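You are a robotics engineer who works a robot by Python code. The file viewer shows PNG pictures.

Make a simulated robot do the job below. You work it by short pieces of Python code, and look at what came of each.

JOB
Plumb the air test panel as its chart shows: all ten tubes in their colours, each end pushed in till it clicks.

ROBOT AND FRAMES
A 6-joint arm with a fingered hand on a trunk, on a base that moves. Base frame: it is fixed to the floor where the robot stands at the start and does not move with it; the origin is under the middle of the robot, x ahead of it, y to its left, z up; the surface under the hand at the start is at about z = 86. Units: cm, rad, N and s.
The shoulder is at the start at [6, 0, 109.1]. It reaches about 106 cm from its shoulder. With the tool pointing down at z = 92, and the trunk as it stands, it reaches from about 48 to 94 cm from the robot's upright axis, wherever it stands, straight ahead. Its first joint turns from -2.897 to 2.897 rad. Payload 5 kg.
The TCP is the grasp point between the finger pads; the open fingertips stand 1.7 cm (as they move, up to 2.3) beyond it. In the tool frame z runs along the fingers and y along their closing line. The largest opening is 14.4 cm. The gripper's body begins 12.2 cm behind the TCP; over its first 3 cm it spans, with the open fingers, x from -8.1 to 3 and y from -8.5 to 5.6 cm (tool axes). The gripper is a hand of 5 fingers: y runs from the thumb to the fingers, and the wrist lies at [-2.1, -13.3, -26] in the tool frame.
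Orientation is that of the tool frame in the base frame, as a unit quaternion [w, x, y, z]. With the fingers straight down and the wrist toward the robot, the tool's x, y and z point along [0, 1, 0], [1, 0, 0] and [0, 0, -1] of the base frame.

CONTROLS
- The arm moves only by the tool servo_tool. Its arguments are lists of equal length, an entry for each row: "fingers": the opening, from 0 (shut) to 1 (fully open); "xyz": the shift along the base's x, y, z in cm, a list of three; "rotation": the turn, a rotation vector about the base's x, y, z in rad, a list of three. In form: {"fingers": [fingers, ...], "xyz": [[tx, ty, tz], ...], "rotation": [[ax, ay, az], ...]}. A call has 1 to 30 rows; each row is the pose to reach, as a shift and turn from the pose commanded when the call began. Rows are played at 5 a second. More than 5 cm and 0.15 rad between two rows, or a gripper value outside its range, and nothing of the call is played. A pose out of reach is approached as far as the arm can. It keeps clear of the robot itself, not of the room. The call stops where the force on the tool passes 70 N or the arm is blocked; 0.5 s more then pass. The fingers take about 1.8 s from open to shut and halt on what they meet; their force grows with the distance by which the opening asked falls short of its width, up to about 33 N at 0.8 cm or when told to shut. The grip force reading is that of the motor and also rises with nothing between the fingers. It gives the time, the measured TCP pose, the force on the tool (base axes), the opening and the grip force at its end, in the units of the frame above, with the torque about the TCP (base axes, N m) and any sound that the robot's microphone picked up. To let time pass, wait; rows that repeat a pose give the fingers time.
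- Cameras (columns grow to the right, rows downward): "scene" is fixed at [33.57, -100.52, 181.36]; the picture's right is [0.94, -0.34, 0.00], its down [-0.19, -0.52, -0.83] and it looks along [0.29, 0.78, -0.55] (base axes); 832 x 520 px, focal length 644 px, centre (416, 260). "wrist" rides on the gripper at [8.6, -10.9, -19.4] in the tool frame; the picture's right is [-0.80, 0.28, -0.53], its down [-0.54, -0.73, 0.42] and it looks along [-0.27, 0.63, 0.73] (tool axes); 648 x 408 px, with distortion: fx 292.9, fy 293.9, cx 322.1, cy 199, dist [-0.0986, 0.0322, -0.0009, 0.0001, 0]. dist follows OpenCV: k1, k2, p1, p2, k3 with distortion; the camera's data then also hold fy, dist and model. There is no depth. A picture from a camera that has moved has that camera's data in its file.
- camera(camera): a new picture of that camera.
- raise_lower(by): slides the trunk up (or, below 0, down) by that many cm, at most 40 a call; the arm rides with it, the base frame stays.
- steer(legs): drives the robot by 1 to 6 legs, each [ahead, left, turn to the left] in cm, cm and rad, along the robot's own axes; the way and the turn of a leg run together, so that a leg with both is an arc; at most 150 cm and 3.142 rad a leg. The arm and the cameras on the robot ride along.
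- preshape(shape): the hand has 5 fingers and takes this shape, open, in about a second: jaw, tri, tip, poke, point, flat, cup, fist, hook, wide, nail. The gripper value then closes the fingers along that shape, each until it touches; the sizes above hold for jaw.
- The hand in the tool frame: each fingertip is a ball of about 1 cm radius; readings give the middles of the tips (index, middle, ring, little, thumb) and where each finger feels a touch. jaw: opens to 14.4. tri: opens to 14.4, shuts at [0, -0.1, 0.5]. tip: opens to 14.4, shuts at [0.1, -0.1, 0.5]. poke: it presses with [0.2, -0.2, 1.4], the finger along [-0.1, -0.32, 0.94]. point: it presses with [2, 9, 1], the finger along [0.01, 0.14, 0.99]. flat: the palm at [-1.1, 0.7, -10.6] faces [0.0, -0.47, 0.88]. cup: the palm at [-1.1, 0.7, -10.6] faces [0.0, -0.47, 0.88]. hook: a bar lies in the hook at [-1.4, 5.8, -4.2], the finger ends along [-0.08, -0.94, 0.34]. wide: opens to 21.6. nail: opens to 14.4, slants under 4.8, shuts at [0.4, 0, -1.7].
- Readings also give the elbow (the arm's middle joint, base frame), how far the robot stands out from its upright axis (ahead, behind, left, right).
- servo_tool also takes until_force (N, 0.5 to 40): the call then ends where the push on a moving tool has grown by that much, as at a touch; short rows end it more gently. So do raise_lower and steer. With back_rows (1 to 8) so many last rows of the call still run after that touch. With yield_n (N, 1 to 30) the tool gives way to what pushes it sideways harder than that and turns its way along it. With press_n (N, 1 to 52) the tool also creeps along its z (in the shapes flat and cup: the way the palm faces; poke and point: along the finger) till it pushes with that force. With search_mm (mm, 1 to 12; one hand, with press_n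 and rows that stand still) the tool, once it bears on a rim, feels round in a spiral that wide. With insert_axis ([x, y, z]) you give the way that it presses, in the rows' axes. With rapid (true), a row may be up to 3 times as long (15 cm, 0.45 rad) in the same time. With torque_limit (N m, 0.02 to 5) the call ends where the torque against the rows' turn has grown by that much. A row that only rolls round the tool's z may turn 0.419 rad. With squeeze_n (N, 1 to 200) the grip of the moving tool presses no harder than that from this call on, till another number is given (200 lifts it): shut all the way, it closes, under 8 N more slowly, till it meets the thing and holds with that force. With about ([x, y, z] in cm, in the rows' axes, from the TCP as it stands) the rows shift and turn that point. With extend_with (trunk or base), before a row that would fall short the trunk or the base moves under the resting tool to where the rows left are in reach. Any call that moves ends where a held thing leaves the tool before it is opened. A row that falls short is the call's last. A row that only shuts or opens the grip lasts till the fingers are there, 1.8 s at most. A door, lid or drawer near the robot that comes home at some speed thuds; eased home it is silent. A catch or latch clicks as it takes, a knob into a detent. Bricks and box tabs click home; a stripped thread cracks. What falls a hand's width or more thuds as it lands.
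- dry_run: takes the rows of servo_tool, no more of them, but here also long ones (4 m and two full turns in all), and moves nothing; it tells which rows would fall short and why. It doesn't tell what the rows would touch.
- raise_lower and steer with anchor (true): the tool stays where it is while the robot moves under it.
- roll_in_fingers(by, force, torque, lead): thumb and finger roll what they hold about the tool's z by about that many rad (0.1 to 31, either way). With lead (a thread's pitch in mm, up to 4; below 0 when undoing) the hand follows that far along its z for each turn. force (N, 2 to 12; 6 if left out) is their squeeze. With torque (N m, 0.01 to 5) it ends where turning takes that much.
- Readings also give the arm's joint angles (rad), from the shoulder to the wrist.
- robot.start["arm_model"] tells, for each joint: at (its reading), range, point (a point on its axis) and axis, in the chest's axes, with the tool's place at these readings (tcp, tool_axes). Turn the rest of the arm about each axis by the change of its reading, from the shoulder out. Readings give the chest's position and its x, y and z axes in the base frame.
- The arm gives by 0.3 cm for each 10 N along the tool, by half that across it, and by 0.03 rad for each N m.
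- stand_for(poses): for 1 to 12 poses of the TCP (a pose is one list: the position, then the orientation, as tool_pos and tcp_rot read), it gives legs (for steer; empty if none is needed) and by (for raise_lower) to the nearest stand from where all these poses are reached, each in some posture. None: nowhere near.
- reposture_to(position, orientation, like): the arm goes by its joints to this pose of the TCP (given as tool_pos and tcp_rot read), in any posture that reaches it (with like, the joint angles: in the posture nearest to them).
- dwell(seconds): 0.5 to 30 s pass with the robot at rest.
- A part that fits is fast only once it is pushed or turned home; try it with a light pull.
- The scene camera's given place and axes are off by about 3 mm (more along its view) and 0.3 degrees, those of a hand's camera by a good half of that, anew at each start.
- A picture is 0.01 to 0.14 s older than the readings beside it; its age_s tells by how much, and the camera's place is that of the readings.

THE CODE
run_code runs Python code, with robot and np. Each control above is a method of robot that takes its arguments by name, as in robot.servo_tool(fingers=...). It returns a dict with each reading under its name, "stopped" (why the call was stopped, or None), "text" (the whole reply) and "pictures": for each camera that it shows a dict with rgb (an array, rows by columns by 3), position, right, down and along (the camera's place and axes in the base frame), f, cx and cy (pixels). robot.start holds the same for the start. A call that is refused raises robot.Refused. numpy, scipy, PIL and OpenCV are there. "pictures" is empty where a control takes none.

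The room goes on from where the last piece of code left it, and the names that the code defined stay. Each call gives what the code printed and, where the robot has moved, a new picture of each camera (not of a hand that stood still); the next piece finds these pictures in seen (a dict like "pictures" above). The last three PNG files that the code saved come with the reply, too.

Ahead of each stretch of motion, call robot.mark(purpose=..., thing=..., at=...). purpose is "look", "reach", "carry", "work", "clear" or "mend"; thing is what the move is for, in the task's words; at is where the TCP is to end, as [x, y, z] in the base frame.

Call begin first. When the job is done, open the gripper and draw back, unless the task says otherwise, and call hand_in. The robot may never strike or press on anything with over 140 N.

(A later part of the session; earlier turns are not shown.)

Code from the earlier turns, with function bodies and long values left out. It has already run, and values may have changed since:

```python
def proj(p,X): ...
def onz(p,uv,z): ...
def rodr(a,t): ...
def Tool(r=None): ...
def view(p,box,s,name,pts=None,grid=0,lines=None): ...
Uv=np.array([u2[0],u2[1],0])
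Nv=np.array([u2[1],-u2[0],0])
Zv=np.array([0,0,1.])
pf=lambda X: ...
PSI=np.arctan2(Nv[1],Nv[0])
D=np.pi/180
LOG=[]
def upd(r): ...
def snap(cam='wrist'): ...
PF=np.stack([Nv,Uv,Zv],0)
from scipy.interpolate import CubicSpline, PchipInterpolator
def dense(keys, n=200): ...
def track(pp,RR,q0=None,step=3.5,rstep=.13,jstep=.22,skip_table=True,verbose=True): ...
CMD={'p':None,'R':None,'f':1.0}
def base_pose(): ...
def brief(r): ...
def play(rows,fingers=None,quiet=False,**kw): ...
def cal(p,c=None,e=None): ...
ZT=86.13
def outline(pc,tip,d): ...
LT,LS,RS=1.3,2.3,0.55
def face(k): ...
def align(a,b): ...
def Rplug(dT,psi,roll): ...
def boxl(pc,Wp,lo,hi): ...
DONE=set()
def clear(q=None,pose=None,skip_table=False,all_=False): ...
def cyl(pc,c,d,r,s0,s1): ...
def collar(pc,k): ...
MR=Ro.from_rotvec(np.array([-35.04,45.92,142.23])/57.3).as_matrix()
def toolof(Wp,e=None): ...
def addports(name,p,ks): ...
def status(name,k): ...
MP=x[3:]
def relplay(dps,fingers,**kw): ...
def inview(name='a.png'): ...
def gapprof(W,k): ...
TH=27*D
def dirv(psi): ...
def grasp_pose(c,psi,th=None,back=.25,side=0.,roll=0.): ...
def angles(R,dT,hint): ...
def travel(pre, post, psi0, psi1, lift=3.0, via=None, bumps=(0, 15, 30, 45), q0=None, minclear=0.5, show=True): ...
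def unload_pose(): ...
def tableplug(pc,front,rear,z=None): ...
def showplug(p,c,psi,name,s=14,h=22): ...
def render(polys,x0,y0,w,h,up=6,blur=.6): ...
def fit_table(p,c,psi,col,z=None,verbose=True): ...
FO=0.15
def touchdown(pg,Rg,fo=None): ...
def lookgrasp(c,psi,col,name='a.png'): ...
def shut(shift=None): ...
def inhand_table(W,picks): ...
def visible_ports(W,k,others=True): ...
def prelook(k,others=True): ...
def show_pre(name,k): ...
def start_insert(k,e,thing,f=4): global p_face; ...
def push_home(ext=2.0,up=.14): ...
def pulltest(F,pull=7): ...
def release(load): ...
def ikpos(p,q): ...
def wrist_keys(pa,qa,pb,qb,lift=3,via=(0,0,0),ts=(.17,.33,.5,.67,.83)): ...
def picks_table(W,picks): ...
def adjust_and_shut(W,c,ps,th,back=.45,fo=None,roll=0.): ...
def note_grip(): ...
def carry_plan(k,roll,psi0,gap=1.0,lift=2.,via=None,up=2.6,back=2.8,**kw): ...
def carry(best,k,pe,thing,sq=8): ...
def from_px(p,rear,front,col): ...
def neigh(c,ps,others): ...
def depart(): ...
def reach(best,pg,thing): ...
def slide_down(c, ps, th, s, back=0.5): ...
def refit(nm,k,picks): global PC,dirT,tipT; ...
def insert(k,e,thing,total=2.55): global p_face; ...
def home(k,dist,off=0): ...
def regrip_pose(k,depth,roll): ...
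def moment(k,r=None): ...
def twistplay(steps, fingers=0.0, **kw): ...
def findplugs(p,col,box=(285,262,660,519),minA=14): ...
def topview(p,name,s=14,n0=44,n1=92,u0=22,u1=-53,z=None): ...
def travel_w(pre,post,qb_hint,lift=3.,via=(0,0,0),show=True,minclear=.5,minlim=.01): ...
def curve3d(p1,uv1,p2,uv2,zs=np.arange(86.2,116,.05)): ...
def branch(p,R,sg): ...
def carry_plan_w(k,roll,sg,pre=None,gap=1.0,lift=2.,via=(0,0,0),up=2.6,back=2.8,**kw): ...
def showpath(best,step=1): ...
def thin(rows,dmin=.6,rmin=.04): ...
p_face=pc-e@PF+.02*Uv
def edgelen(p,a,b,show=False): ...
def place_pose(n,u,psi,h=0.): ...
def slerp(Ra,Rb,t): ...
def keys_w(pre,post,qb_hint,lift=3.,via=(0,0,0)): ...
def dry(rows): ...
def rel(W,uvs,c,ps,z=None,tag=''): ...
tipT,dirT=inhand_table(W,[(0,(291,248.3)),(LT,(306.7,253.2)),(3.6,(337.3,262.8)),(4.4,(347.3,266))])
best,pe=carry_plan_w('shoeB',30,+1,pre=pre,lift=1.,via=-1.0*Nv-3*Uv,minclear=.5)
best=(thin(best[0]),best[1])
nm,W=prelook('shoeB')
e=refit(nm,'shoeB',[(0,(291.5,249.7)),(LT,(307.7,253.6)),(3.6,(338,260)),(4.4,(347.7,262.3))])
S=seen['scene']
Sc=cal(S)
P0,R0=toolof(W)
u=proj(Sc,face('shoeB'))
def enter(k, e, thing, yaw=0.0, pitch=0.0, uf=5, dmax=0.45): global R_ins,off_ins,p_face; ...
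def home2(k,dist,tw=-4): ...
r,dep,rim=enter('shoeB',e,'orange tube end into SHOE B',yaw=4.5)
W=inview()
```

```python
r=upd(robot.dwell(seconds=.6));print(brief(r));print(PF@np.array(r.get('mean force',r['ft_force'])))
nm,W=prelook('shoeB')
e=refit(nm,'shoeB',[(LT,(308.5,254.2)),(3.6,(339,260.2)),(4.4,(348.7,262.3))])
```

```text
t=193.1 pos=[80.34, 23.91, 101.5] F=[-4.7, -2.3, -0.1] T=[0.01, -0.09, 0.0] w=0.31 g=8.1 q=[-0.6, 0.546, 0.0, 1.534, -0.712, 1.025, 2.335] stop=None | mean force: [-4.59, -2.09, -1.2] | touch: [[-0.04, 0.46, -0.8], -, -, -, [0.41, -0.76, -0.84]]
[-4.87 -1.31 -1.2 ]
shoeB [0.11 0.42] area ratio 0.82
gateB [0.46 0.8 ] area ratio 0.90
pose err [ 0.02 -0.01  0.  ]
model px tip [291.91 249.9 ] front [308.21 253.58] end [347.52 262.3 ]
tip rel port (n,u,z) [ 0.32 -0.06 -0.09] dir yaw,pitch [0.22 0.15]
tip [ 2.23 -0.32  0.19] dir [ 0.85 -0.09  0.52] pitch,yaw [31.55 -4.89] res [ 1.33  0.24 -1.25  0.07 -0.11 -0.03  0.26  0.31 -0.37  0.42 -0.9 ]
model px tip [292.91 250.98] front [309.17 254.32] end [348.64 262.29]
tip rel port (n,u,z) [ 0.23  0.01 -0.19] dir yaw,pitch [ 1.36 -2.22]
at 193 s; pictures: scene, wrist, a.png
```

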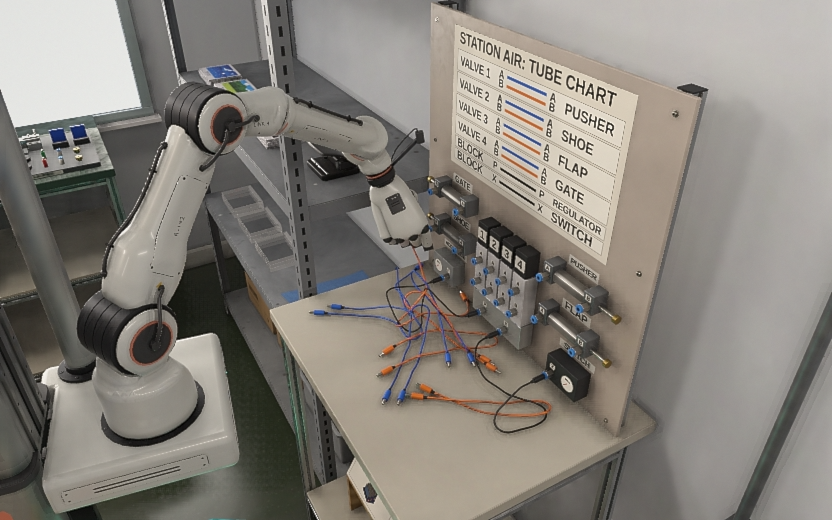

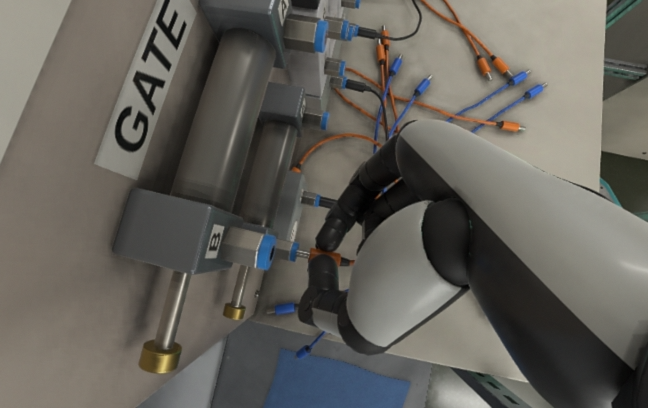

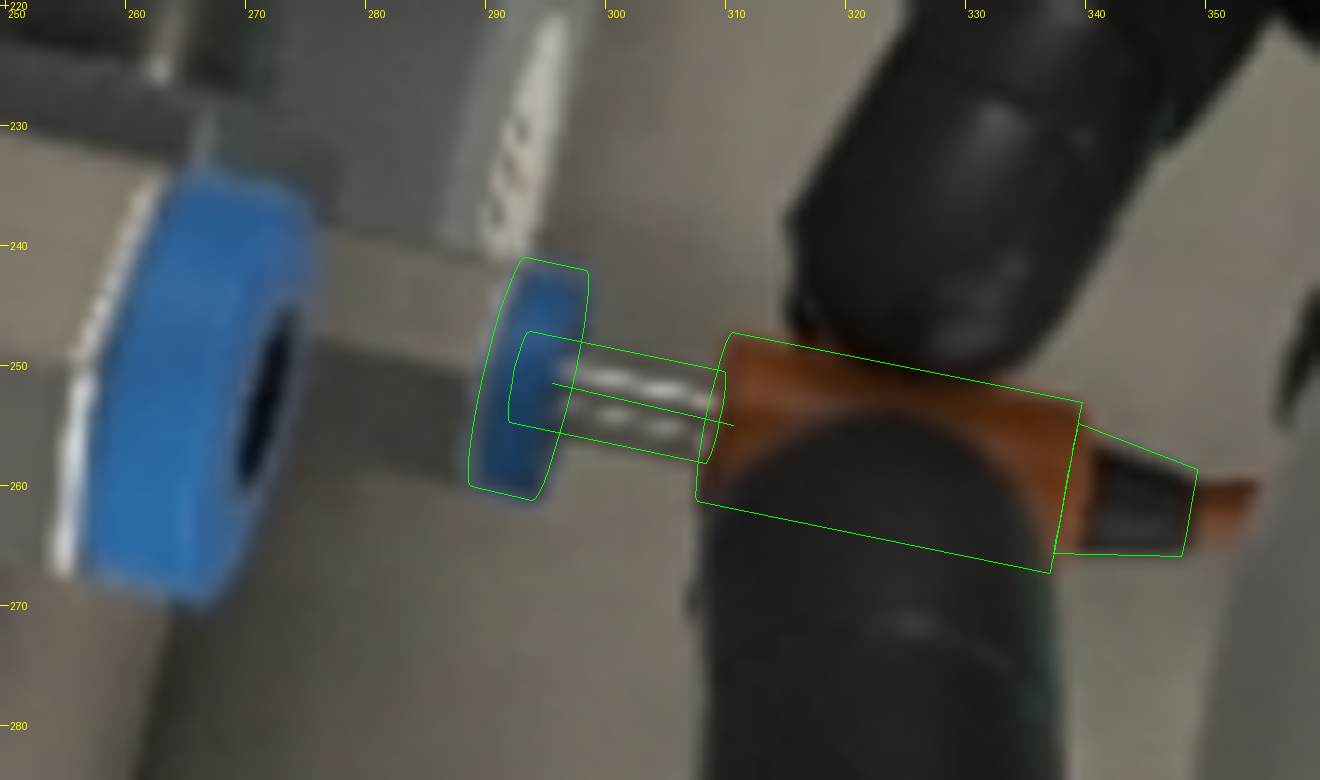

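```python
r,F=home2('shoeB',2.1,tw=-4);moment('shoeB')
```

```text
t=194.3 pos=[80.89, 24.25, 101.36] F=[-1.0, -0.1, -0.3] T=[0.01, -0.01, -0.01] w=0.0 g=33.3 q=[-0.599, 0.567, 0.0, 1.503, -0.71, 1.04, 2.32] stop=stopped in row 4: the held thing left the tool; the commanded pose is now the measured one | joints allow a turn about the tool's z of: [2.269, -1.047] | heard: thud | stopped in row 4: the held thing left the tool; the commanded pose is now the measured one
depth [ 0.95  0.2  -0.02] F [-1.    0.07 -0.3 ] [[0.59, 0.48, -1.81], [-1.21, -0.43, -8.3], [-3.58, -0.61, -9.28], [-5.27, -0.87, -10.03], [0.0, -0.79, -2.01]] HEARD thud
F [-1.    0.07 -0.3 ] M at hole (n,u,z) [ 0.01 -0.01 -0.  ]
at 194 s; pictures: scene, wrist, b.png
```

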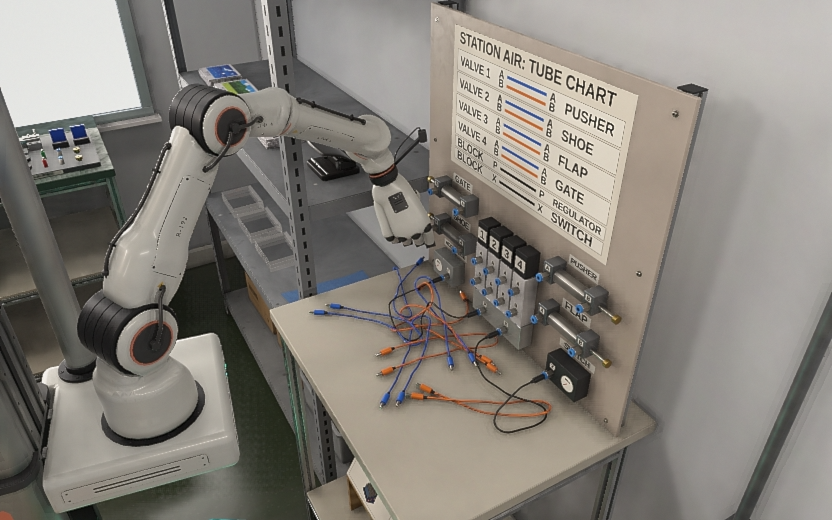

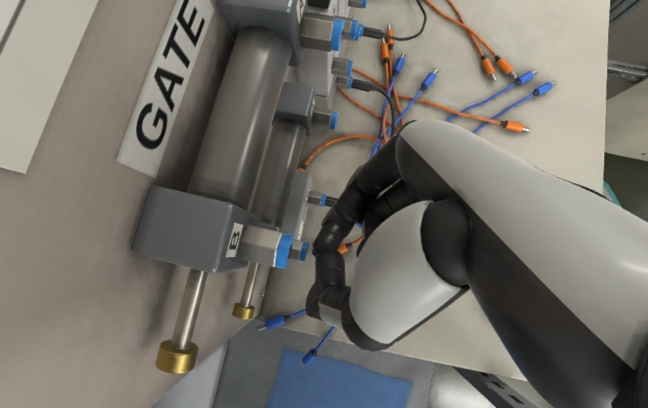

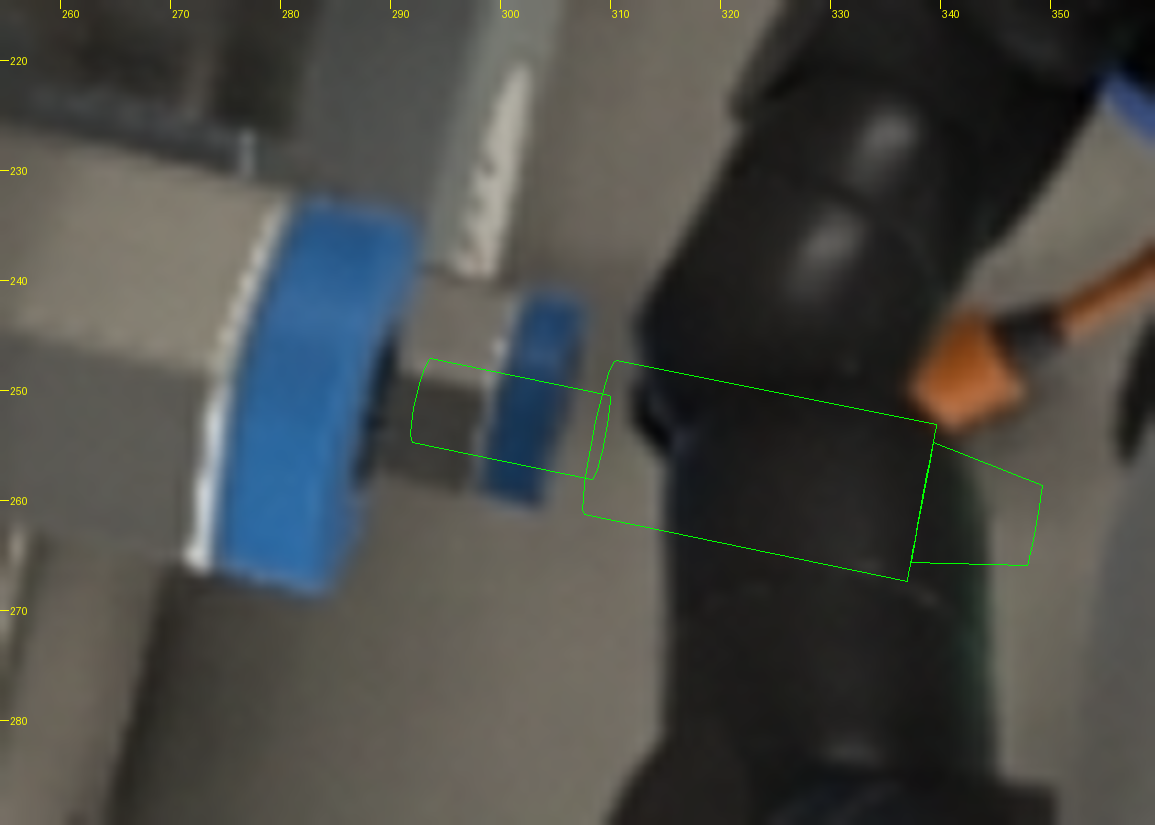

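```python
DONE.discard('shoeB')
S=snap('scene');W=snap();W['tool']=toolof(W)
view(S,(300,230,520,420),6,'a.png')
topview(S,'b.png',s=16,n0=46,n1=92,u0=26,u1=-45)
view(W,(230,0,600,400),3,'c.png',None,20)
```

```text
at 197 s; pictures: a.png, b.png, c.png
```

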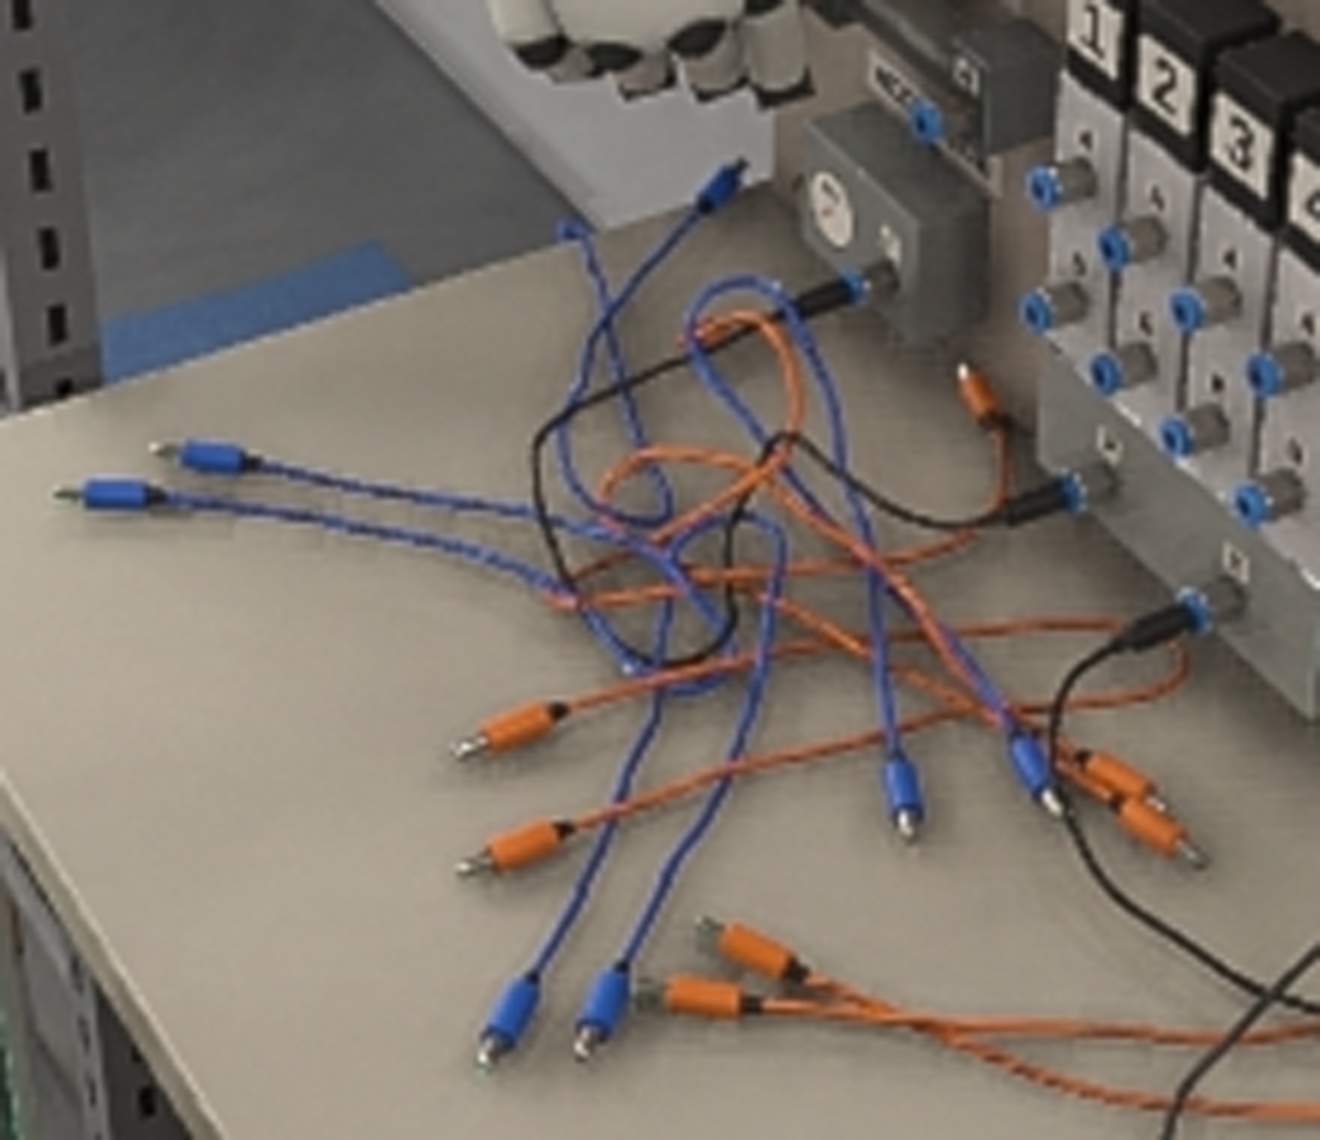

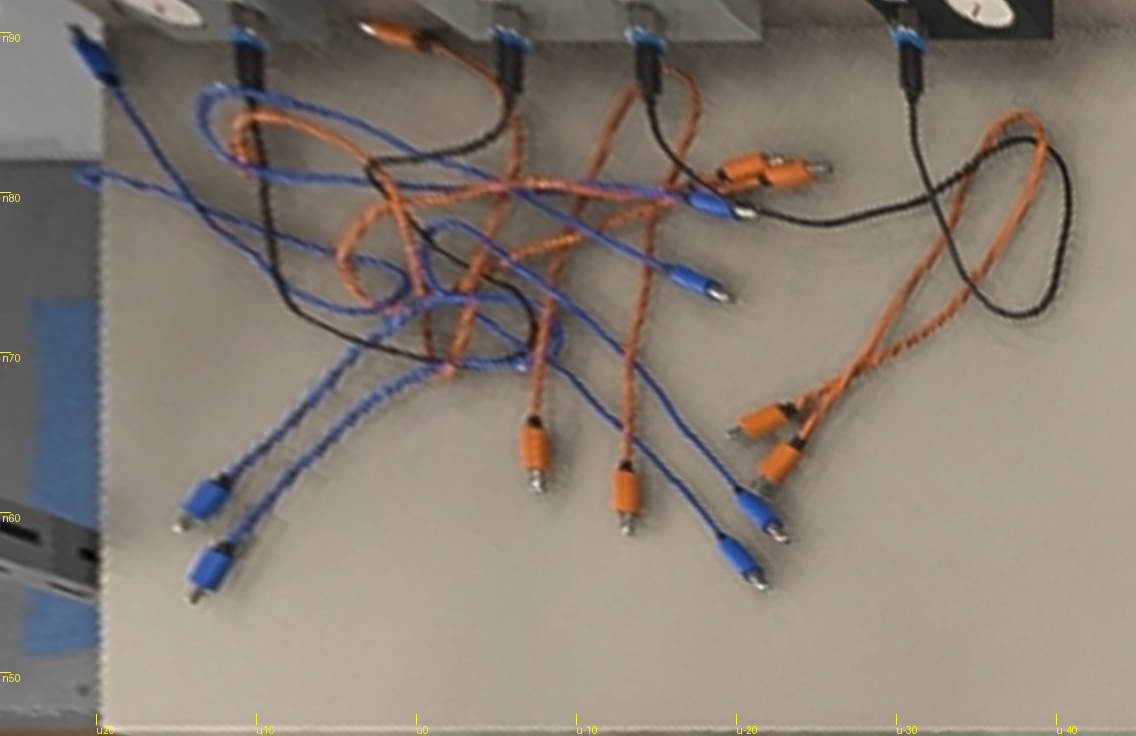

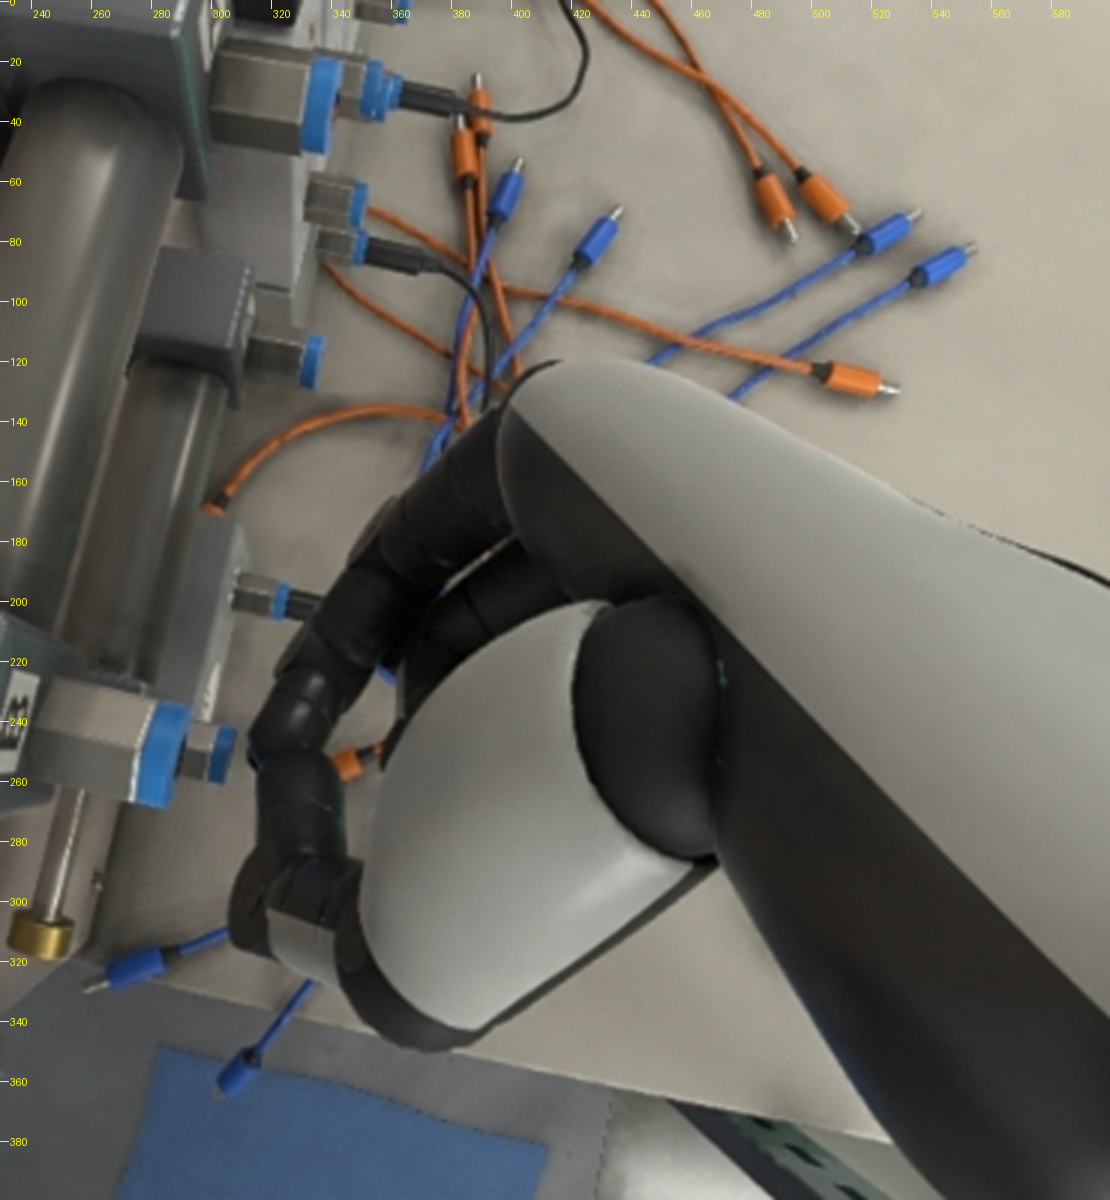

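```python
p,R=Tool()
def PFv(n,u,z): return n*Nv+u*Uv+z*Zv
dT0=np.array([np.cos(TH),0,np.sin(TH)])
def camof(p,R):
    W_=LOG[-1][1];pc=dict(W_);Rw=R@MR;pc=dict(W_);pc.update(position=p+R@MP,right=Rw[:,0],down=Rw[:,1],along=Rw[:,2]);pc.pop('raw',None);return pc
Rl=Rplug(dT0,PSI+5*D,28*D);pl=PFv(61.5,-2,96.5)
cm=camof(pl,Rl);print(pf(cm['position']))
for X in [(66,0,87),(76,0,88),(82,10,88),(82,-10,88),(89,0,87),(68,-8,87),(68,8,87),(80,18,87)]: print(X,proj(cal(cm),PFv(*X)).round(0))
rows,info=track(*dense([(p,R),(p-3*Nv,R),(PFv(69,5,100),slerp(R,Rl,.6)),(pl,Rl)]))
```

```text
[ 60.36  -2.44 120.3 ]
(66, 0, 87) [278. 261.]
(76, 0, 88) [198. 226.]
(82, 10, 88) [116. 285.]
(82, -10, 88) [193. 132.]
(89, 0, 87) [114. 186.]
(68, -8, 87) [291. 191.]
(68, 8, 87) [233. 321.]
(80, 18, 87) [104. 358.]
{'ok': True, 'n': 10, 'lim': 0.13, 'minj6': 0.54, 'clear': (1.9, 'gateB:thb3'), 'qend': array([-0.5 ,  0.01,  0.  ,  2.43, -0.81,  0.54,  2.51])}
at 197 s; pictures: none, as the robot has not moved
```

```python
robot.mark(purpose='look',thing='the tangled tubes',at=pl.tolist());CMD['p']=None
r=play(rows,FO,squeeze_n=8)
W=snap();W['tool']=toolof(W);WK=W;SK=snap('scene')
view(W,(70,100,330,380),4.5,'a.png',None,20)
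view(W,(150,150,300,320),8,'b.png',None,10)
view(SK,(370,255,490,365),11,'c.png',None,10)
```

```text
t=200.2 pos=[61.14, 7.85, 96.41] F=[0.1, -0.1, -0.4] T=[0.01, -0.02, 0.01] w=2.17 g=0.0 q=[-0.492, 0.014, 0.0, 2.431, -0.813, 0.532, 2.512] stop=None | joints allow a turn about the tool's z of: [3.84, -0.349]
at 200 s; pictures: scene, wrist, a.png, b.png, c.png
```

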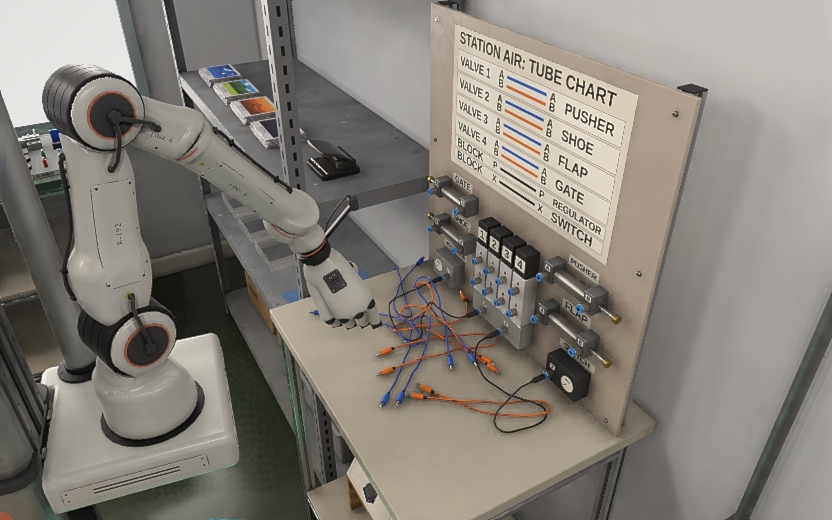

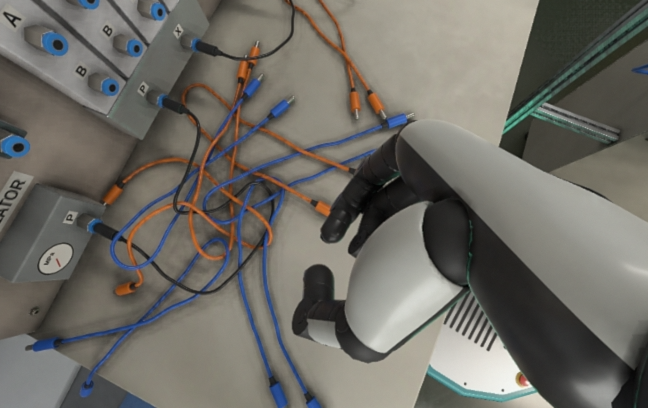

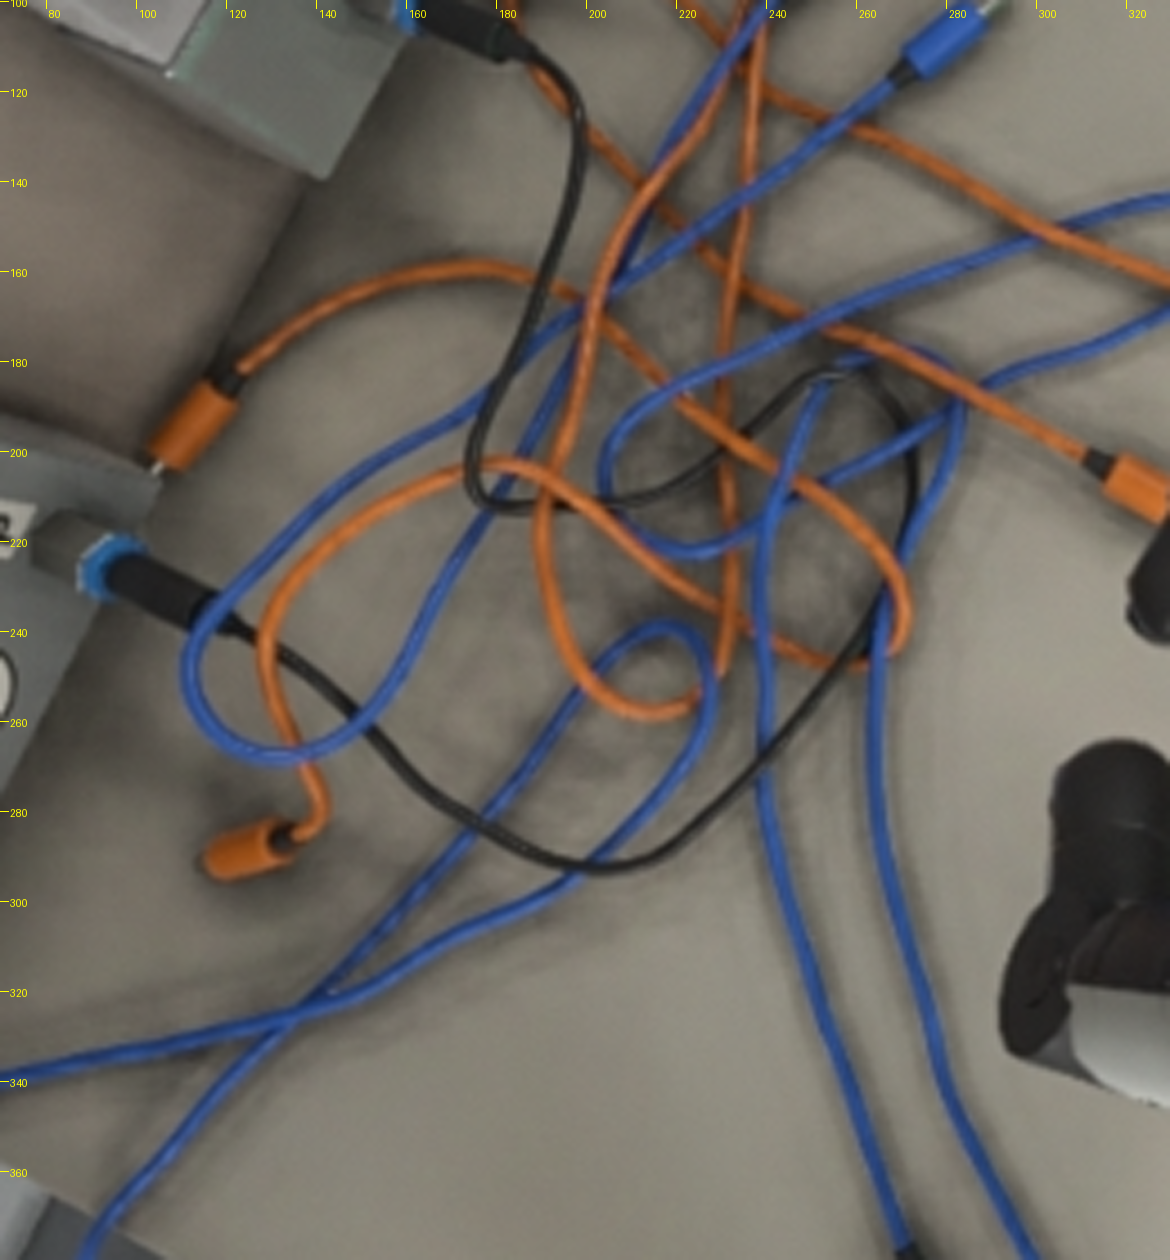

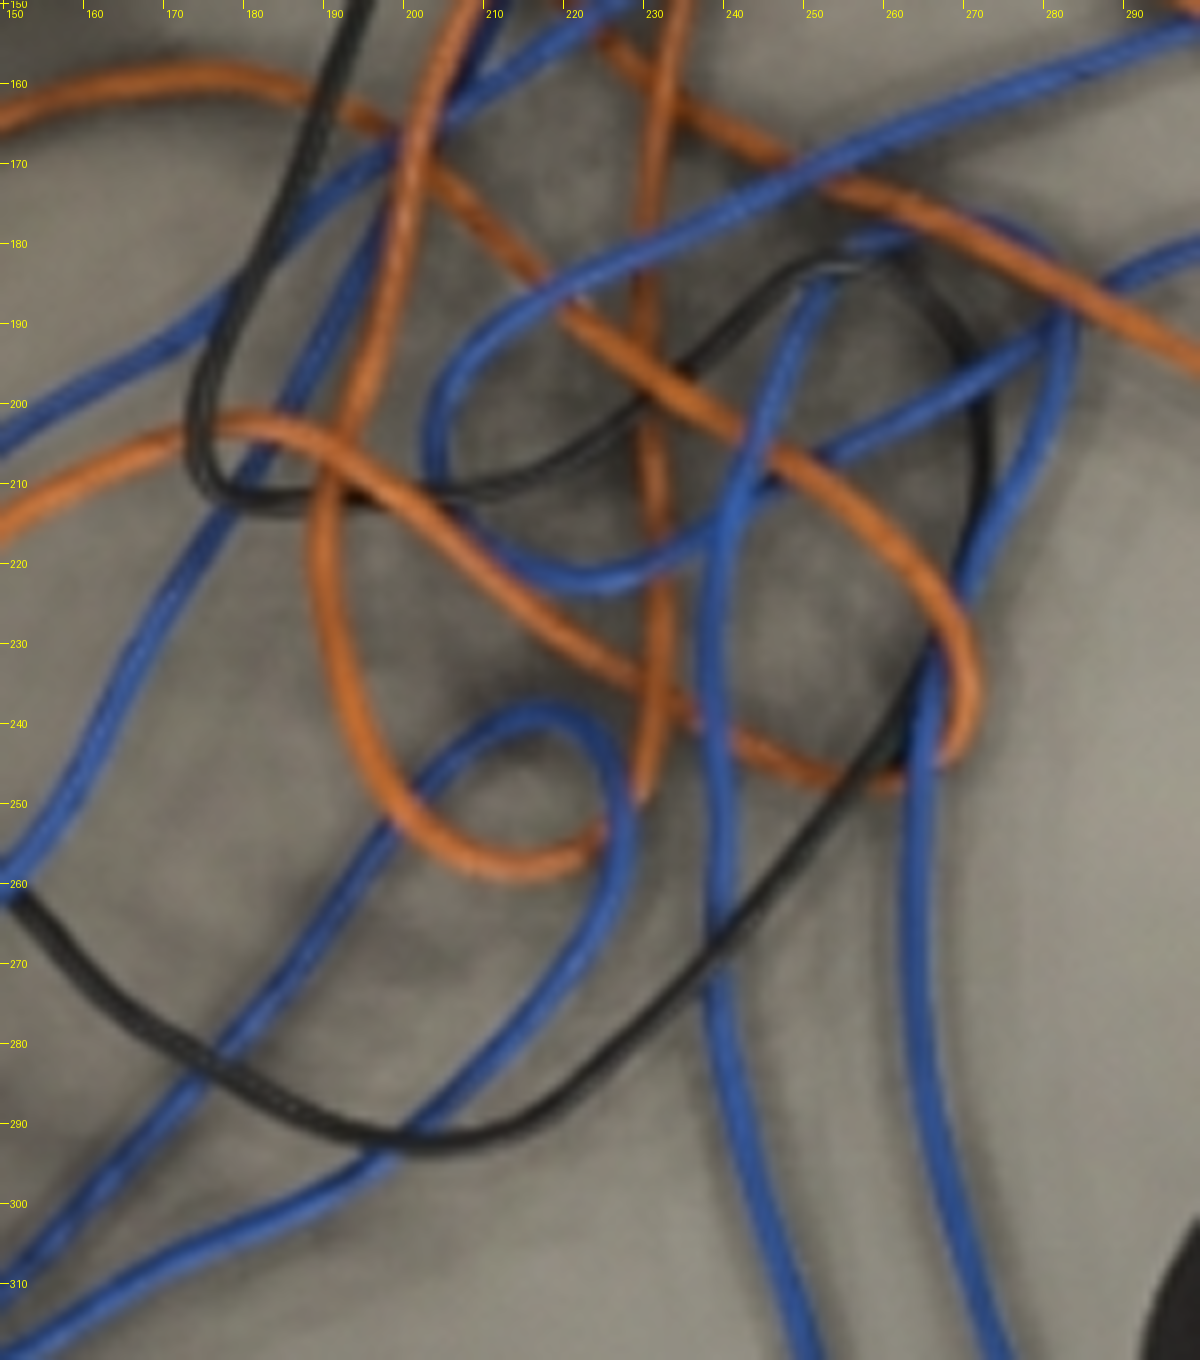

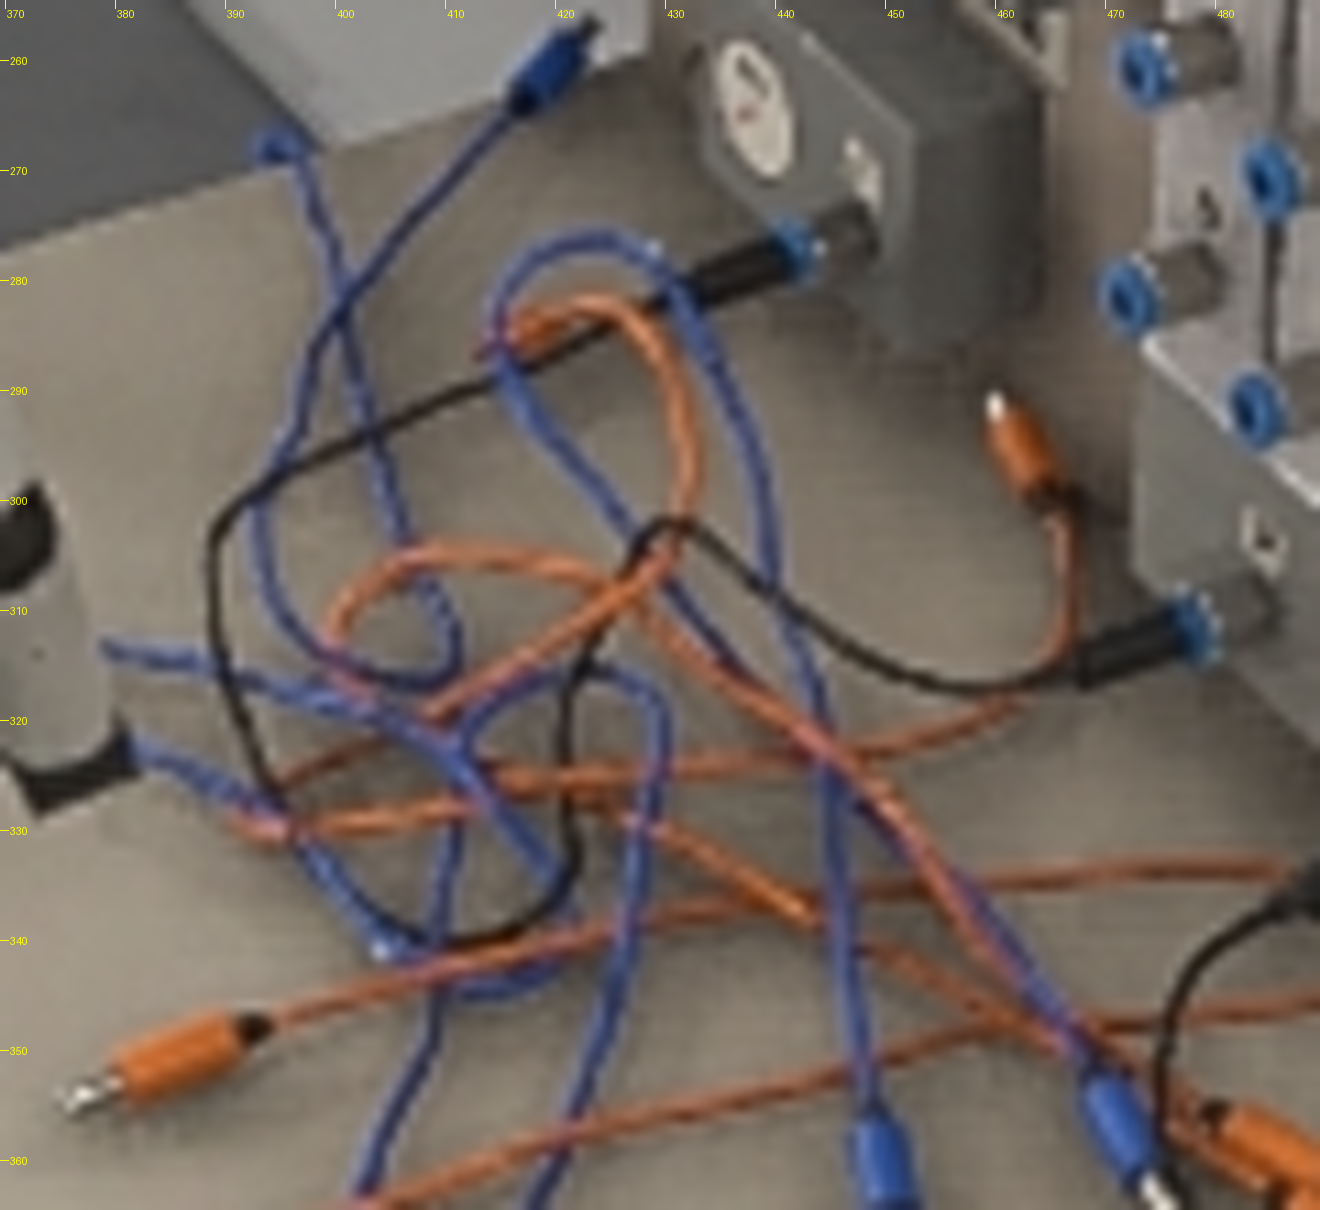

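```python
from scipy.spatial import cKDTree
def dens(P_,step=.5):
    P_=np.array(P_,float);s=np.r_[0,np.cumsum(np.linalg.norm(np.diff(P_,axis=0),axis=1))];t=np.arange(0,s[-1],step);return PchipInterpolator(s,P_)(t)
def recon(W,uvw,S,uvs,h0,step=9):
    a=cal(W);b=cal(S);pw=dens(uvw,step);pw=np.vstack([pw,uvw[-1]]);ps_=dens(uvs,.3)
    X0=np.array([onz(a,uv,ZT) for uv in pw]);X1=np.array([onz(a,uv,ZT+1) for uv in pw])-X0
    hs=np.arange(.15,9,.1);N=len(pw);C=np.zeros((N,len(hs)));J=np.zeros((N,len(hs)));tr=cKDTree(ps_)
    for i in range(N):
        dd,j=tr.query(proj(b,X0[i]+hs[:,None]*X1[i]));C[i]=np.minimum(dd,4)**2+.02*hs;J[i]=j
    T=(hs[:,None]-hs[None])**2*2.5;acc=C[0].copy();bp=[]
    for i in range(1,N):
        M=acc[:,None]+T+.5*(np.clip(np.abs(J[i][None]-J[i-1][:,None]-12)-14,0,None));bp.append(M.argmin(0));acc=M.min(0)+C[i]
    j=acc.argmin();path=[j]
    for b_ in bp[::-1]: j=b_[j];path.append(j)
    h=hs[path[::-1]];X=X0+h[:,None]*X1;return X,pw
sc=lambda L:[(370+x/11-.45,255+y/11-.45) for x,y in L]
TR={
'O12':([(133,286),(140,283),(137,268),(128,243),(134,228),(150,215),(174,203),(191,205),(210,221),(230,235),(257,247),(267,244),(270,233),(262,217),(243,204),(219,187),(201,168),(180,159),(150,164),(124,182)],
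  sc([(560,312),(620,310),(665,360),(690,450),(685,520),(660,570),(600,615),(500,675),(430,715),(370,745),(290,780),(235,818),(280,835),(380,820),(470,805),(560,790),(700,770),(850,750),(950,735),(1030,695),(1065,620),(1065,520)])),
'K':([(186,111),(197,122),(196,145),(188,170),(175,198),(179,211),(200,211),(218,207),(235,195),(252,182),(266,188),(272,205),(269,225),(257,247),(239,268),(218,288),(200,292),(176,282),(150,260),(125,240)],
  sc([(1075,672),(980,688),(880,660),(780,590),(700,530),(660,528),(620,580),(575,680),(567,780),(570,870),(540,920),(470,942),(400,925),(330,870),(270,785),(230,690),(212,570),(240,505),(360,440),(520,370),(660,310)])),
'O56':([(233,108),(226,128),(212,145),(202,168),(196,195),(190,215),(191,235),(200,251),(214,258),(227,251),(231,232),(230,200),(233,162),(238,120)],
  sc([(1060,1050),(980,940),(890,810),(820,745),(720,680),(640,610),(560,565),(450,550),(380,575),(335,630),(345,680),(420,735),(520,775),(640,820),(720,860),(800,910),(920,960),(1030,1020)])),
'B56':([(268,119),(236,143),(205,164),(183,180),(150,205),(122,232),(112,250),(120,264),(136,268),(152,259),(166,230),(184,202),(198,175),(215,138),(238,105)],
  sc([(870,1100),(845,930),(825,760),(790,620),(755,470),(700,330),(650,255),(590,238),(520,270),(497,330),(520,400),(610,505),(700,630),(820,760),(950,880),(1080,1040)])),
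'B34':([(270,375),(252,325),(240,280),(239,240),(241,212),(250,187),(266,178),(281,184),(281,200),(270,222),(265,245),(266,290),(280,340),(298,378)],
  sc([(-420,520),(-100,600),(105,650),(230,680),(370,715),(450,755),(510,825),(565,895),(565,950),(520,990),(450,990),(385,950),(310,860),(250,805),(130,745),(-120,670),(-600,600)])),
'B12':([(95,372),(135,325),(176,282),(200,251),(215,239),(226,246),(226,262),(212,282),(195,295),(160,312),(135,325),(70,339)],
  sc([(300,165),(345,320),(385,480),(420,575),(455,650),(430,682),(370,680),(300,640),(263,540),(280,470),(330,330),(420,215),(505,125)])),
}
C3={}
for k_,(a_,b_) in TR.items():
    X,pw=recon(WK,a_,SK,b_,1);C3[k_]=X
    print(k_,'len %.1f'%np.linalg.norm(np.diff(X,axis=0),axis=1).sum());print(' '.join('(%d,%d)%.1f,%.1f,%.1f'%(*uv,*(pf(x)-[0,0,ZT])) for uv,x in list(zip(pw,X))[::2]))
view(SK,(370,255,490,365),11,'c.png',None,10,[proj(cal(SK),X) for X in C3.values()])
```

```text
O12 len 49.7
(133,286)78.9,8.1,4.3 (138,273)79.0,6.7,4.3 (131,255)80.2,5.2,5.0 (128,238)81.2,3.8,5.2 (138,223)81.1,2.0,5.2 (153,212)80.5,0.4,4.5 (169,203)79.5,-1.2,4.0 (187,204)78.0,-2.0,3.2 (201,212)76.4,-1.7,2.3 (215,225)74.7,-1.0,1.2 (230,235)72.9,-0.6,0.5 (246,244)70.7,-0.4,0.2 (264,245)68.6,-1.2,0.3 (269,230)68.7,-3.0,1.0 (259,214)70.3,-4.2,1.5 (244,204)72.6,-4.5,1.2 (229,194)74.9,-4.9,1.0 (215,183)77.1,-5.5,1.0 (203,169)79.3,-6.5,1.2 (187,160)82.0,-6.8,0.8 (170,159)84.6,-6.1,0.2 (152,163)86.7,-4.8,0.2 (136,170)88.1,-3.1,0.3 (124,182)89.1,-1.1,0.2
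K len 50.1
(186,111)82.0,-11.3,5.5 (196,124)80.0,-10.4,5.5 (196,142)78.9,-8.4,5.8 (192,159)78.2,-6.4,6.0 (184,176)78.2,-4.5,5.8 (175,192)79.0,-2.6,4.8 (178,210)78.5,-0.9,3.5 (195,211)77.1,-1.6,2.5 (213,208)75.8,-2.7,1.5 (228,199)74.7,-4.4,1.0 (243,187)73.7,-6.4,1.2 (259,183)72.3,-7.6,0.5 (270,196)70.5,-6.7,0.2 (271,214)69.4,-4.7,0.3 (266,231)68.9,-2.7,1.0 (256,247)69.2,-0.6,1.2 (245,261)69.8,1.3,1.2 (232,274)70.4,3.2,1.2 (219,287)71.1,5.0,1.5 (202,291)72.5,6.1,2.0 (185,287)74.4,6.4,2.5 (170,277)76.2,6.1,3.0 (156,265)77.8,5.3,3.8 (142,254)79.5,4.7,4.5 (128,242)81.1,4.2,5.0
O56 len 38.6
(233,108)79.2,-15.0,1.8 (227,125)79.0,-12.8,1.3 (216,139)79.5,-10.6,1.3 (207,154)79.4,-8.3,1.8 (201,171)79.0,-6.1,2.0 (197,189)78.2,-4.0,2.5 (191,206)77.6,-1.9,2.8 (190,224)76.8,-0.1,3.0 (193,241)75.7,1.6,2.7 (205,255)74.0,2.4,2.0 (223,254)72.4,1.6,1.2 (230,239)72.6,-0.2,0.7 (230,221)73.5,-2.2,0.5 (230,203)74.5,-4.1,0.7 (230,185)75.4,-6.1,0.8 (232,167)76.2,-8.2,0.8 (234,149)77.1,-10.4,0.8 (236,131)77.7,-12.5,1.0 (238,120)78.2,-13.9,1.2
B56 len 50.8
(268,119)74.9,-15.7,0.5 (253,130)76.1,-13.7,0.2 (239,140)77.1,-11.7,0.5 (224,150)78.1,-9.7,0.8 (209,160)79.1,-7.8,1.2 (194,171)79.9,-5.8,1.8 (180,181)80.4,-3.9,2.5 (165,192)81.1,-2.2,3.2 (151,203)81.7,-0.4,3.7 (137,215)82.2,1.3,4.2 (124,228)82.5,3.1,4.8 (114,243)82.5,4.8,5.3 (116,260)80.8,6.0,6.2 (131,267)79.3,6.2,5.3 (148,261)78.6,5.2,4.2 (158,248)78.8,3.7,3.3 (165,230)79.2,1.7,2.8 (175,215)79.3,-0.2,2.2 (184,200)79.4,-2.2,1.7 (193,184)79.7,-4.4,1.0 (201,168)79.9,-6.6,0.7 (208,151)80.2,-8.9,0.5 (216,135)80.2,-11.2,0.5 (226,120)80.1,-13.6,0.3 (237,106)79.7,-16.0,0.2
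B34 len 49.1
(270,375)62.2,11.1,1.2 (263,358)63.6,9.9,1.0 (257,341)65.0,8.7,0.8 (251,324)66.3,7.3,0.7 (245,306)67.7,5.9,0.5 (241,289)69.0,4.4,0.5 (239,271)70.0,2.7,0.8 (239,253)70.7,0.8,1.2 (239,235)71.5,-1.1,1.8 (240,217)72.2,-3.0,1.8 (243,199)73.0,-5.1,1.0 (252,184)73.0,-7.2,0.5 (269,178)71.5,-8.7,0.2 (281,188)69.7,-8.2,0.2 (279,206)68.9,-6.0,0.5 (269,222)69.2,-3.8,0.3 (265,240)68.7,-1.8,0.7 (265,257)67.9,0.1,0.8 (265,276)67.0,1.9,0.8 (266,293)66.1,3.7,0.7 (269,311)65.0,5.2,0.7 (275,328)63.6,6.6,0.8 (282,345)62.3,8.0,0.8 (289,362)60.8,9.2,1.0 (298,378)59.4,10.2,1.2
B12 len 46.7
(95,372)81.1,20.1,0.2 (106,358)80.6,18.2,0.2 (118,344)80.0,16.3,0.2 (129,330)79.4,14.3,0.2 (142,317)78.7,12.3,0.2 (154,304)77.9,10.4,0.2 (167,291)77.2,8.4,0.2 (179,278)76.5,6.4,0.2 (189,263)76.0,4.3,0.3 (201,249)75.4,2.3,0.3 (215,239)74.3,0.5,0.5 (226,250)72.4,1.1,1.0 (223,268)71.7,3.0,1.2 (211,282)72.5,5.1,0.8 (197,293)73.5,6.9,0.7 (181,302)74.8,8.5,0.8 (164,309)76.1,10.0,1.0 (148,318)77.5,11.7,1.0 (132,325)79.1,13.4,0.7 (115,331)80.9,15.0,0.3 (98,335)82.8,16.5,0.2 (80,338)84.7,17.7,0.2 (70,339)85.8,18.3,0.2
at 200 s; pictures: c.png
```

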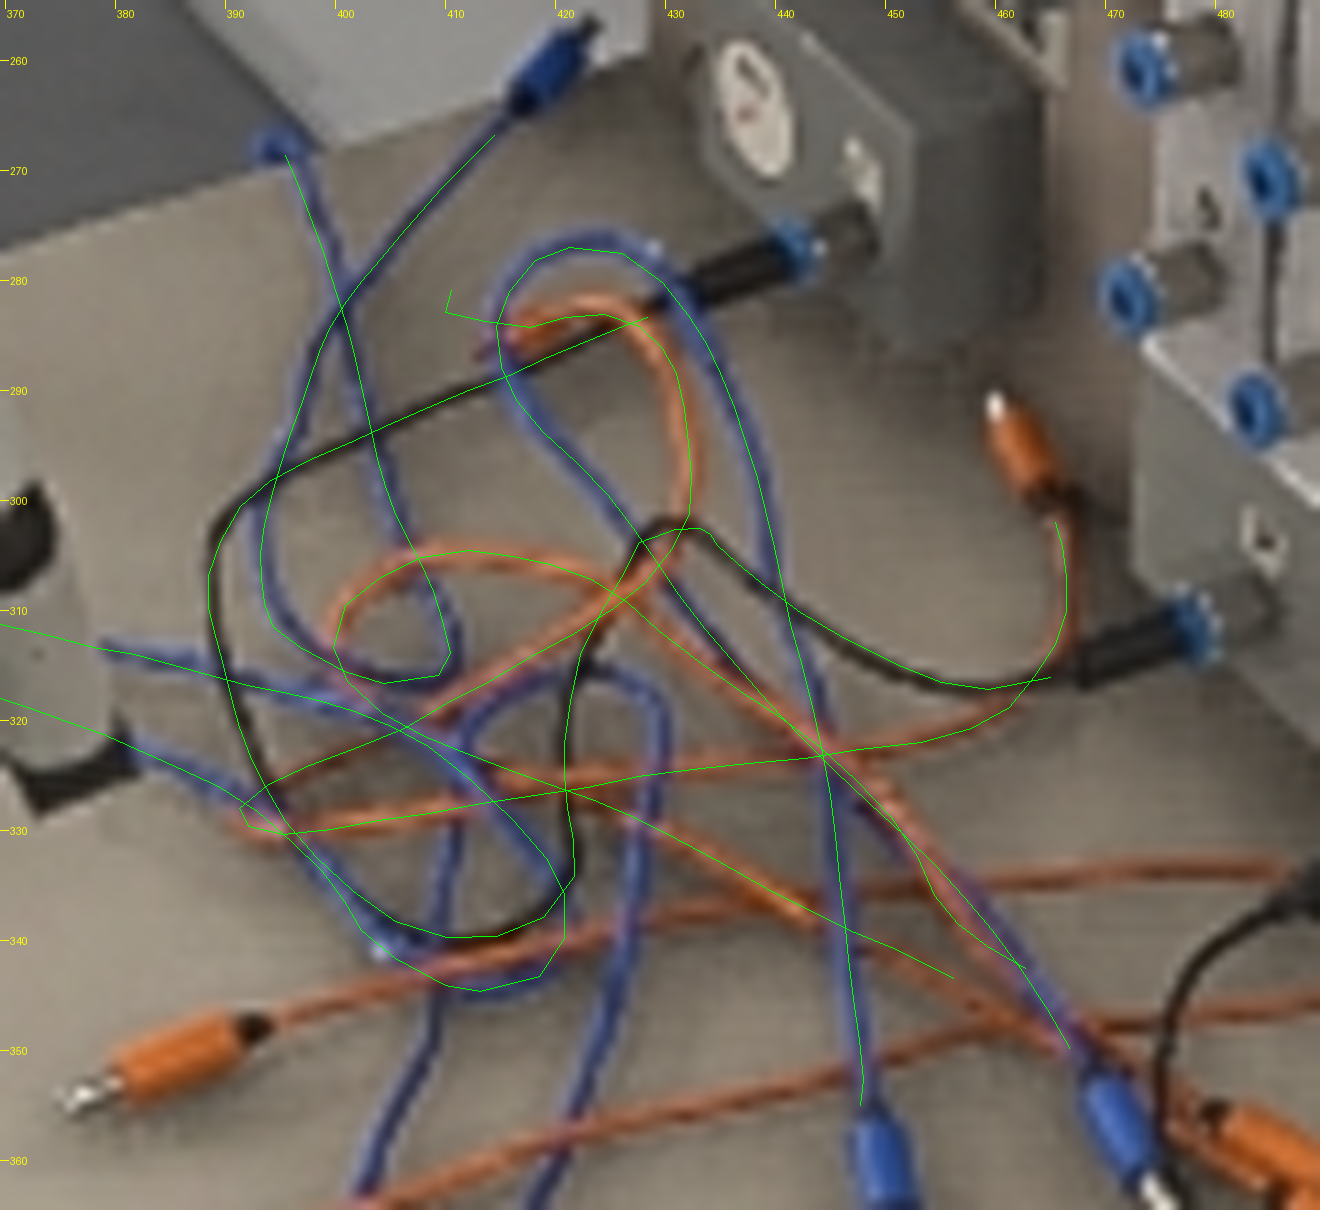

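```python
Wc=cal(WK);Sc=cal(SK)
L=lambda pc:outline(pc,face('reg')+LT*Nv,Nv)+collar(pc,'reg')
view(WK,(80,195,180,305),10,'a.png',None,10,L(Wc))
view(SK,(400,262,452,306),22,'b.png',None,5,L(Sc))
```

```text
at 200 s; pictures: a.png, b.png
```

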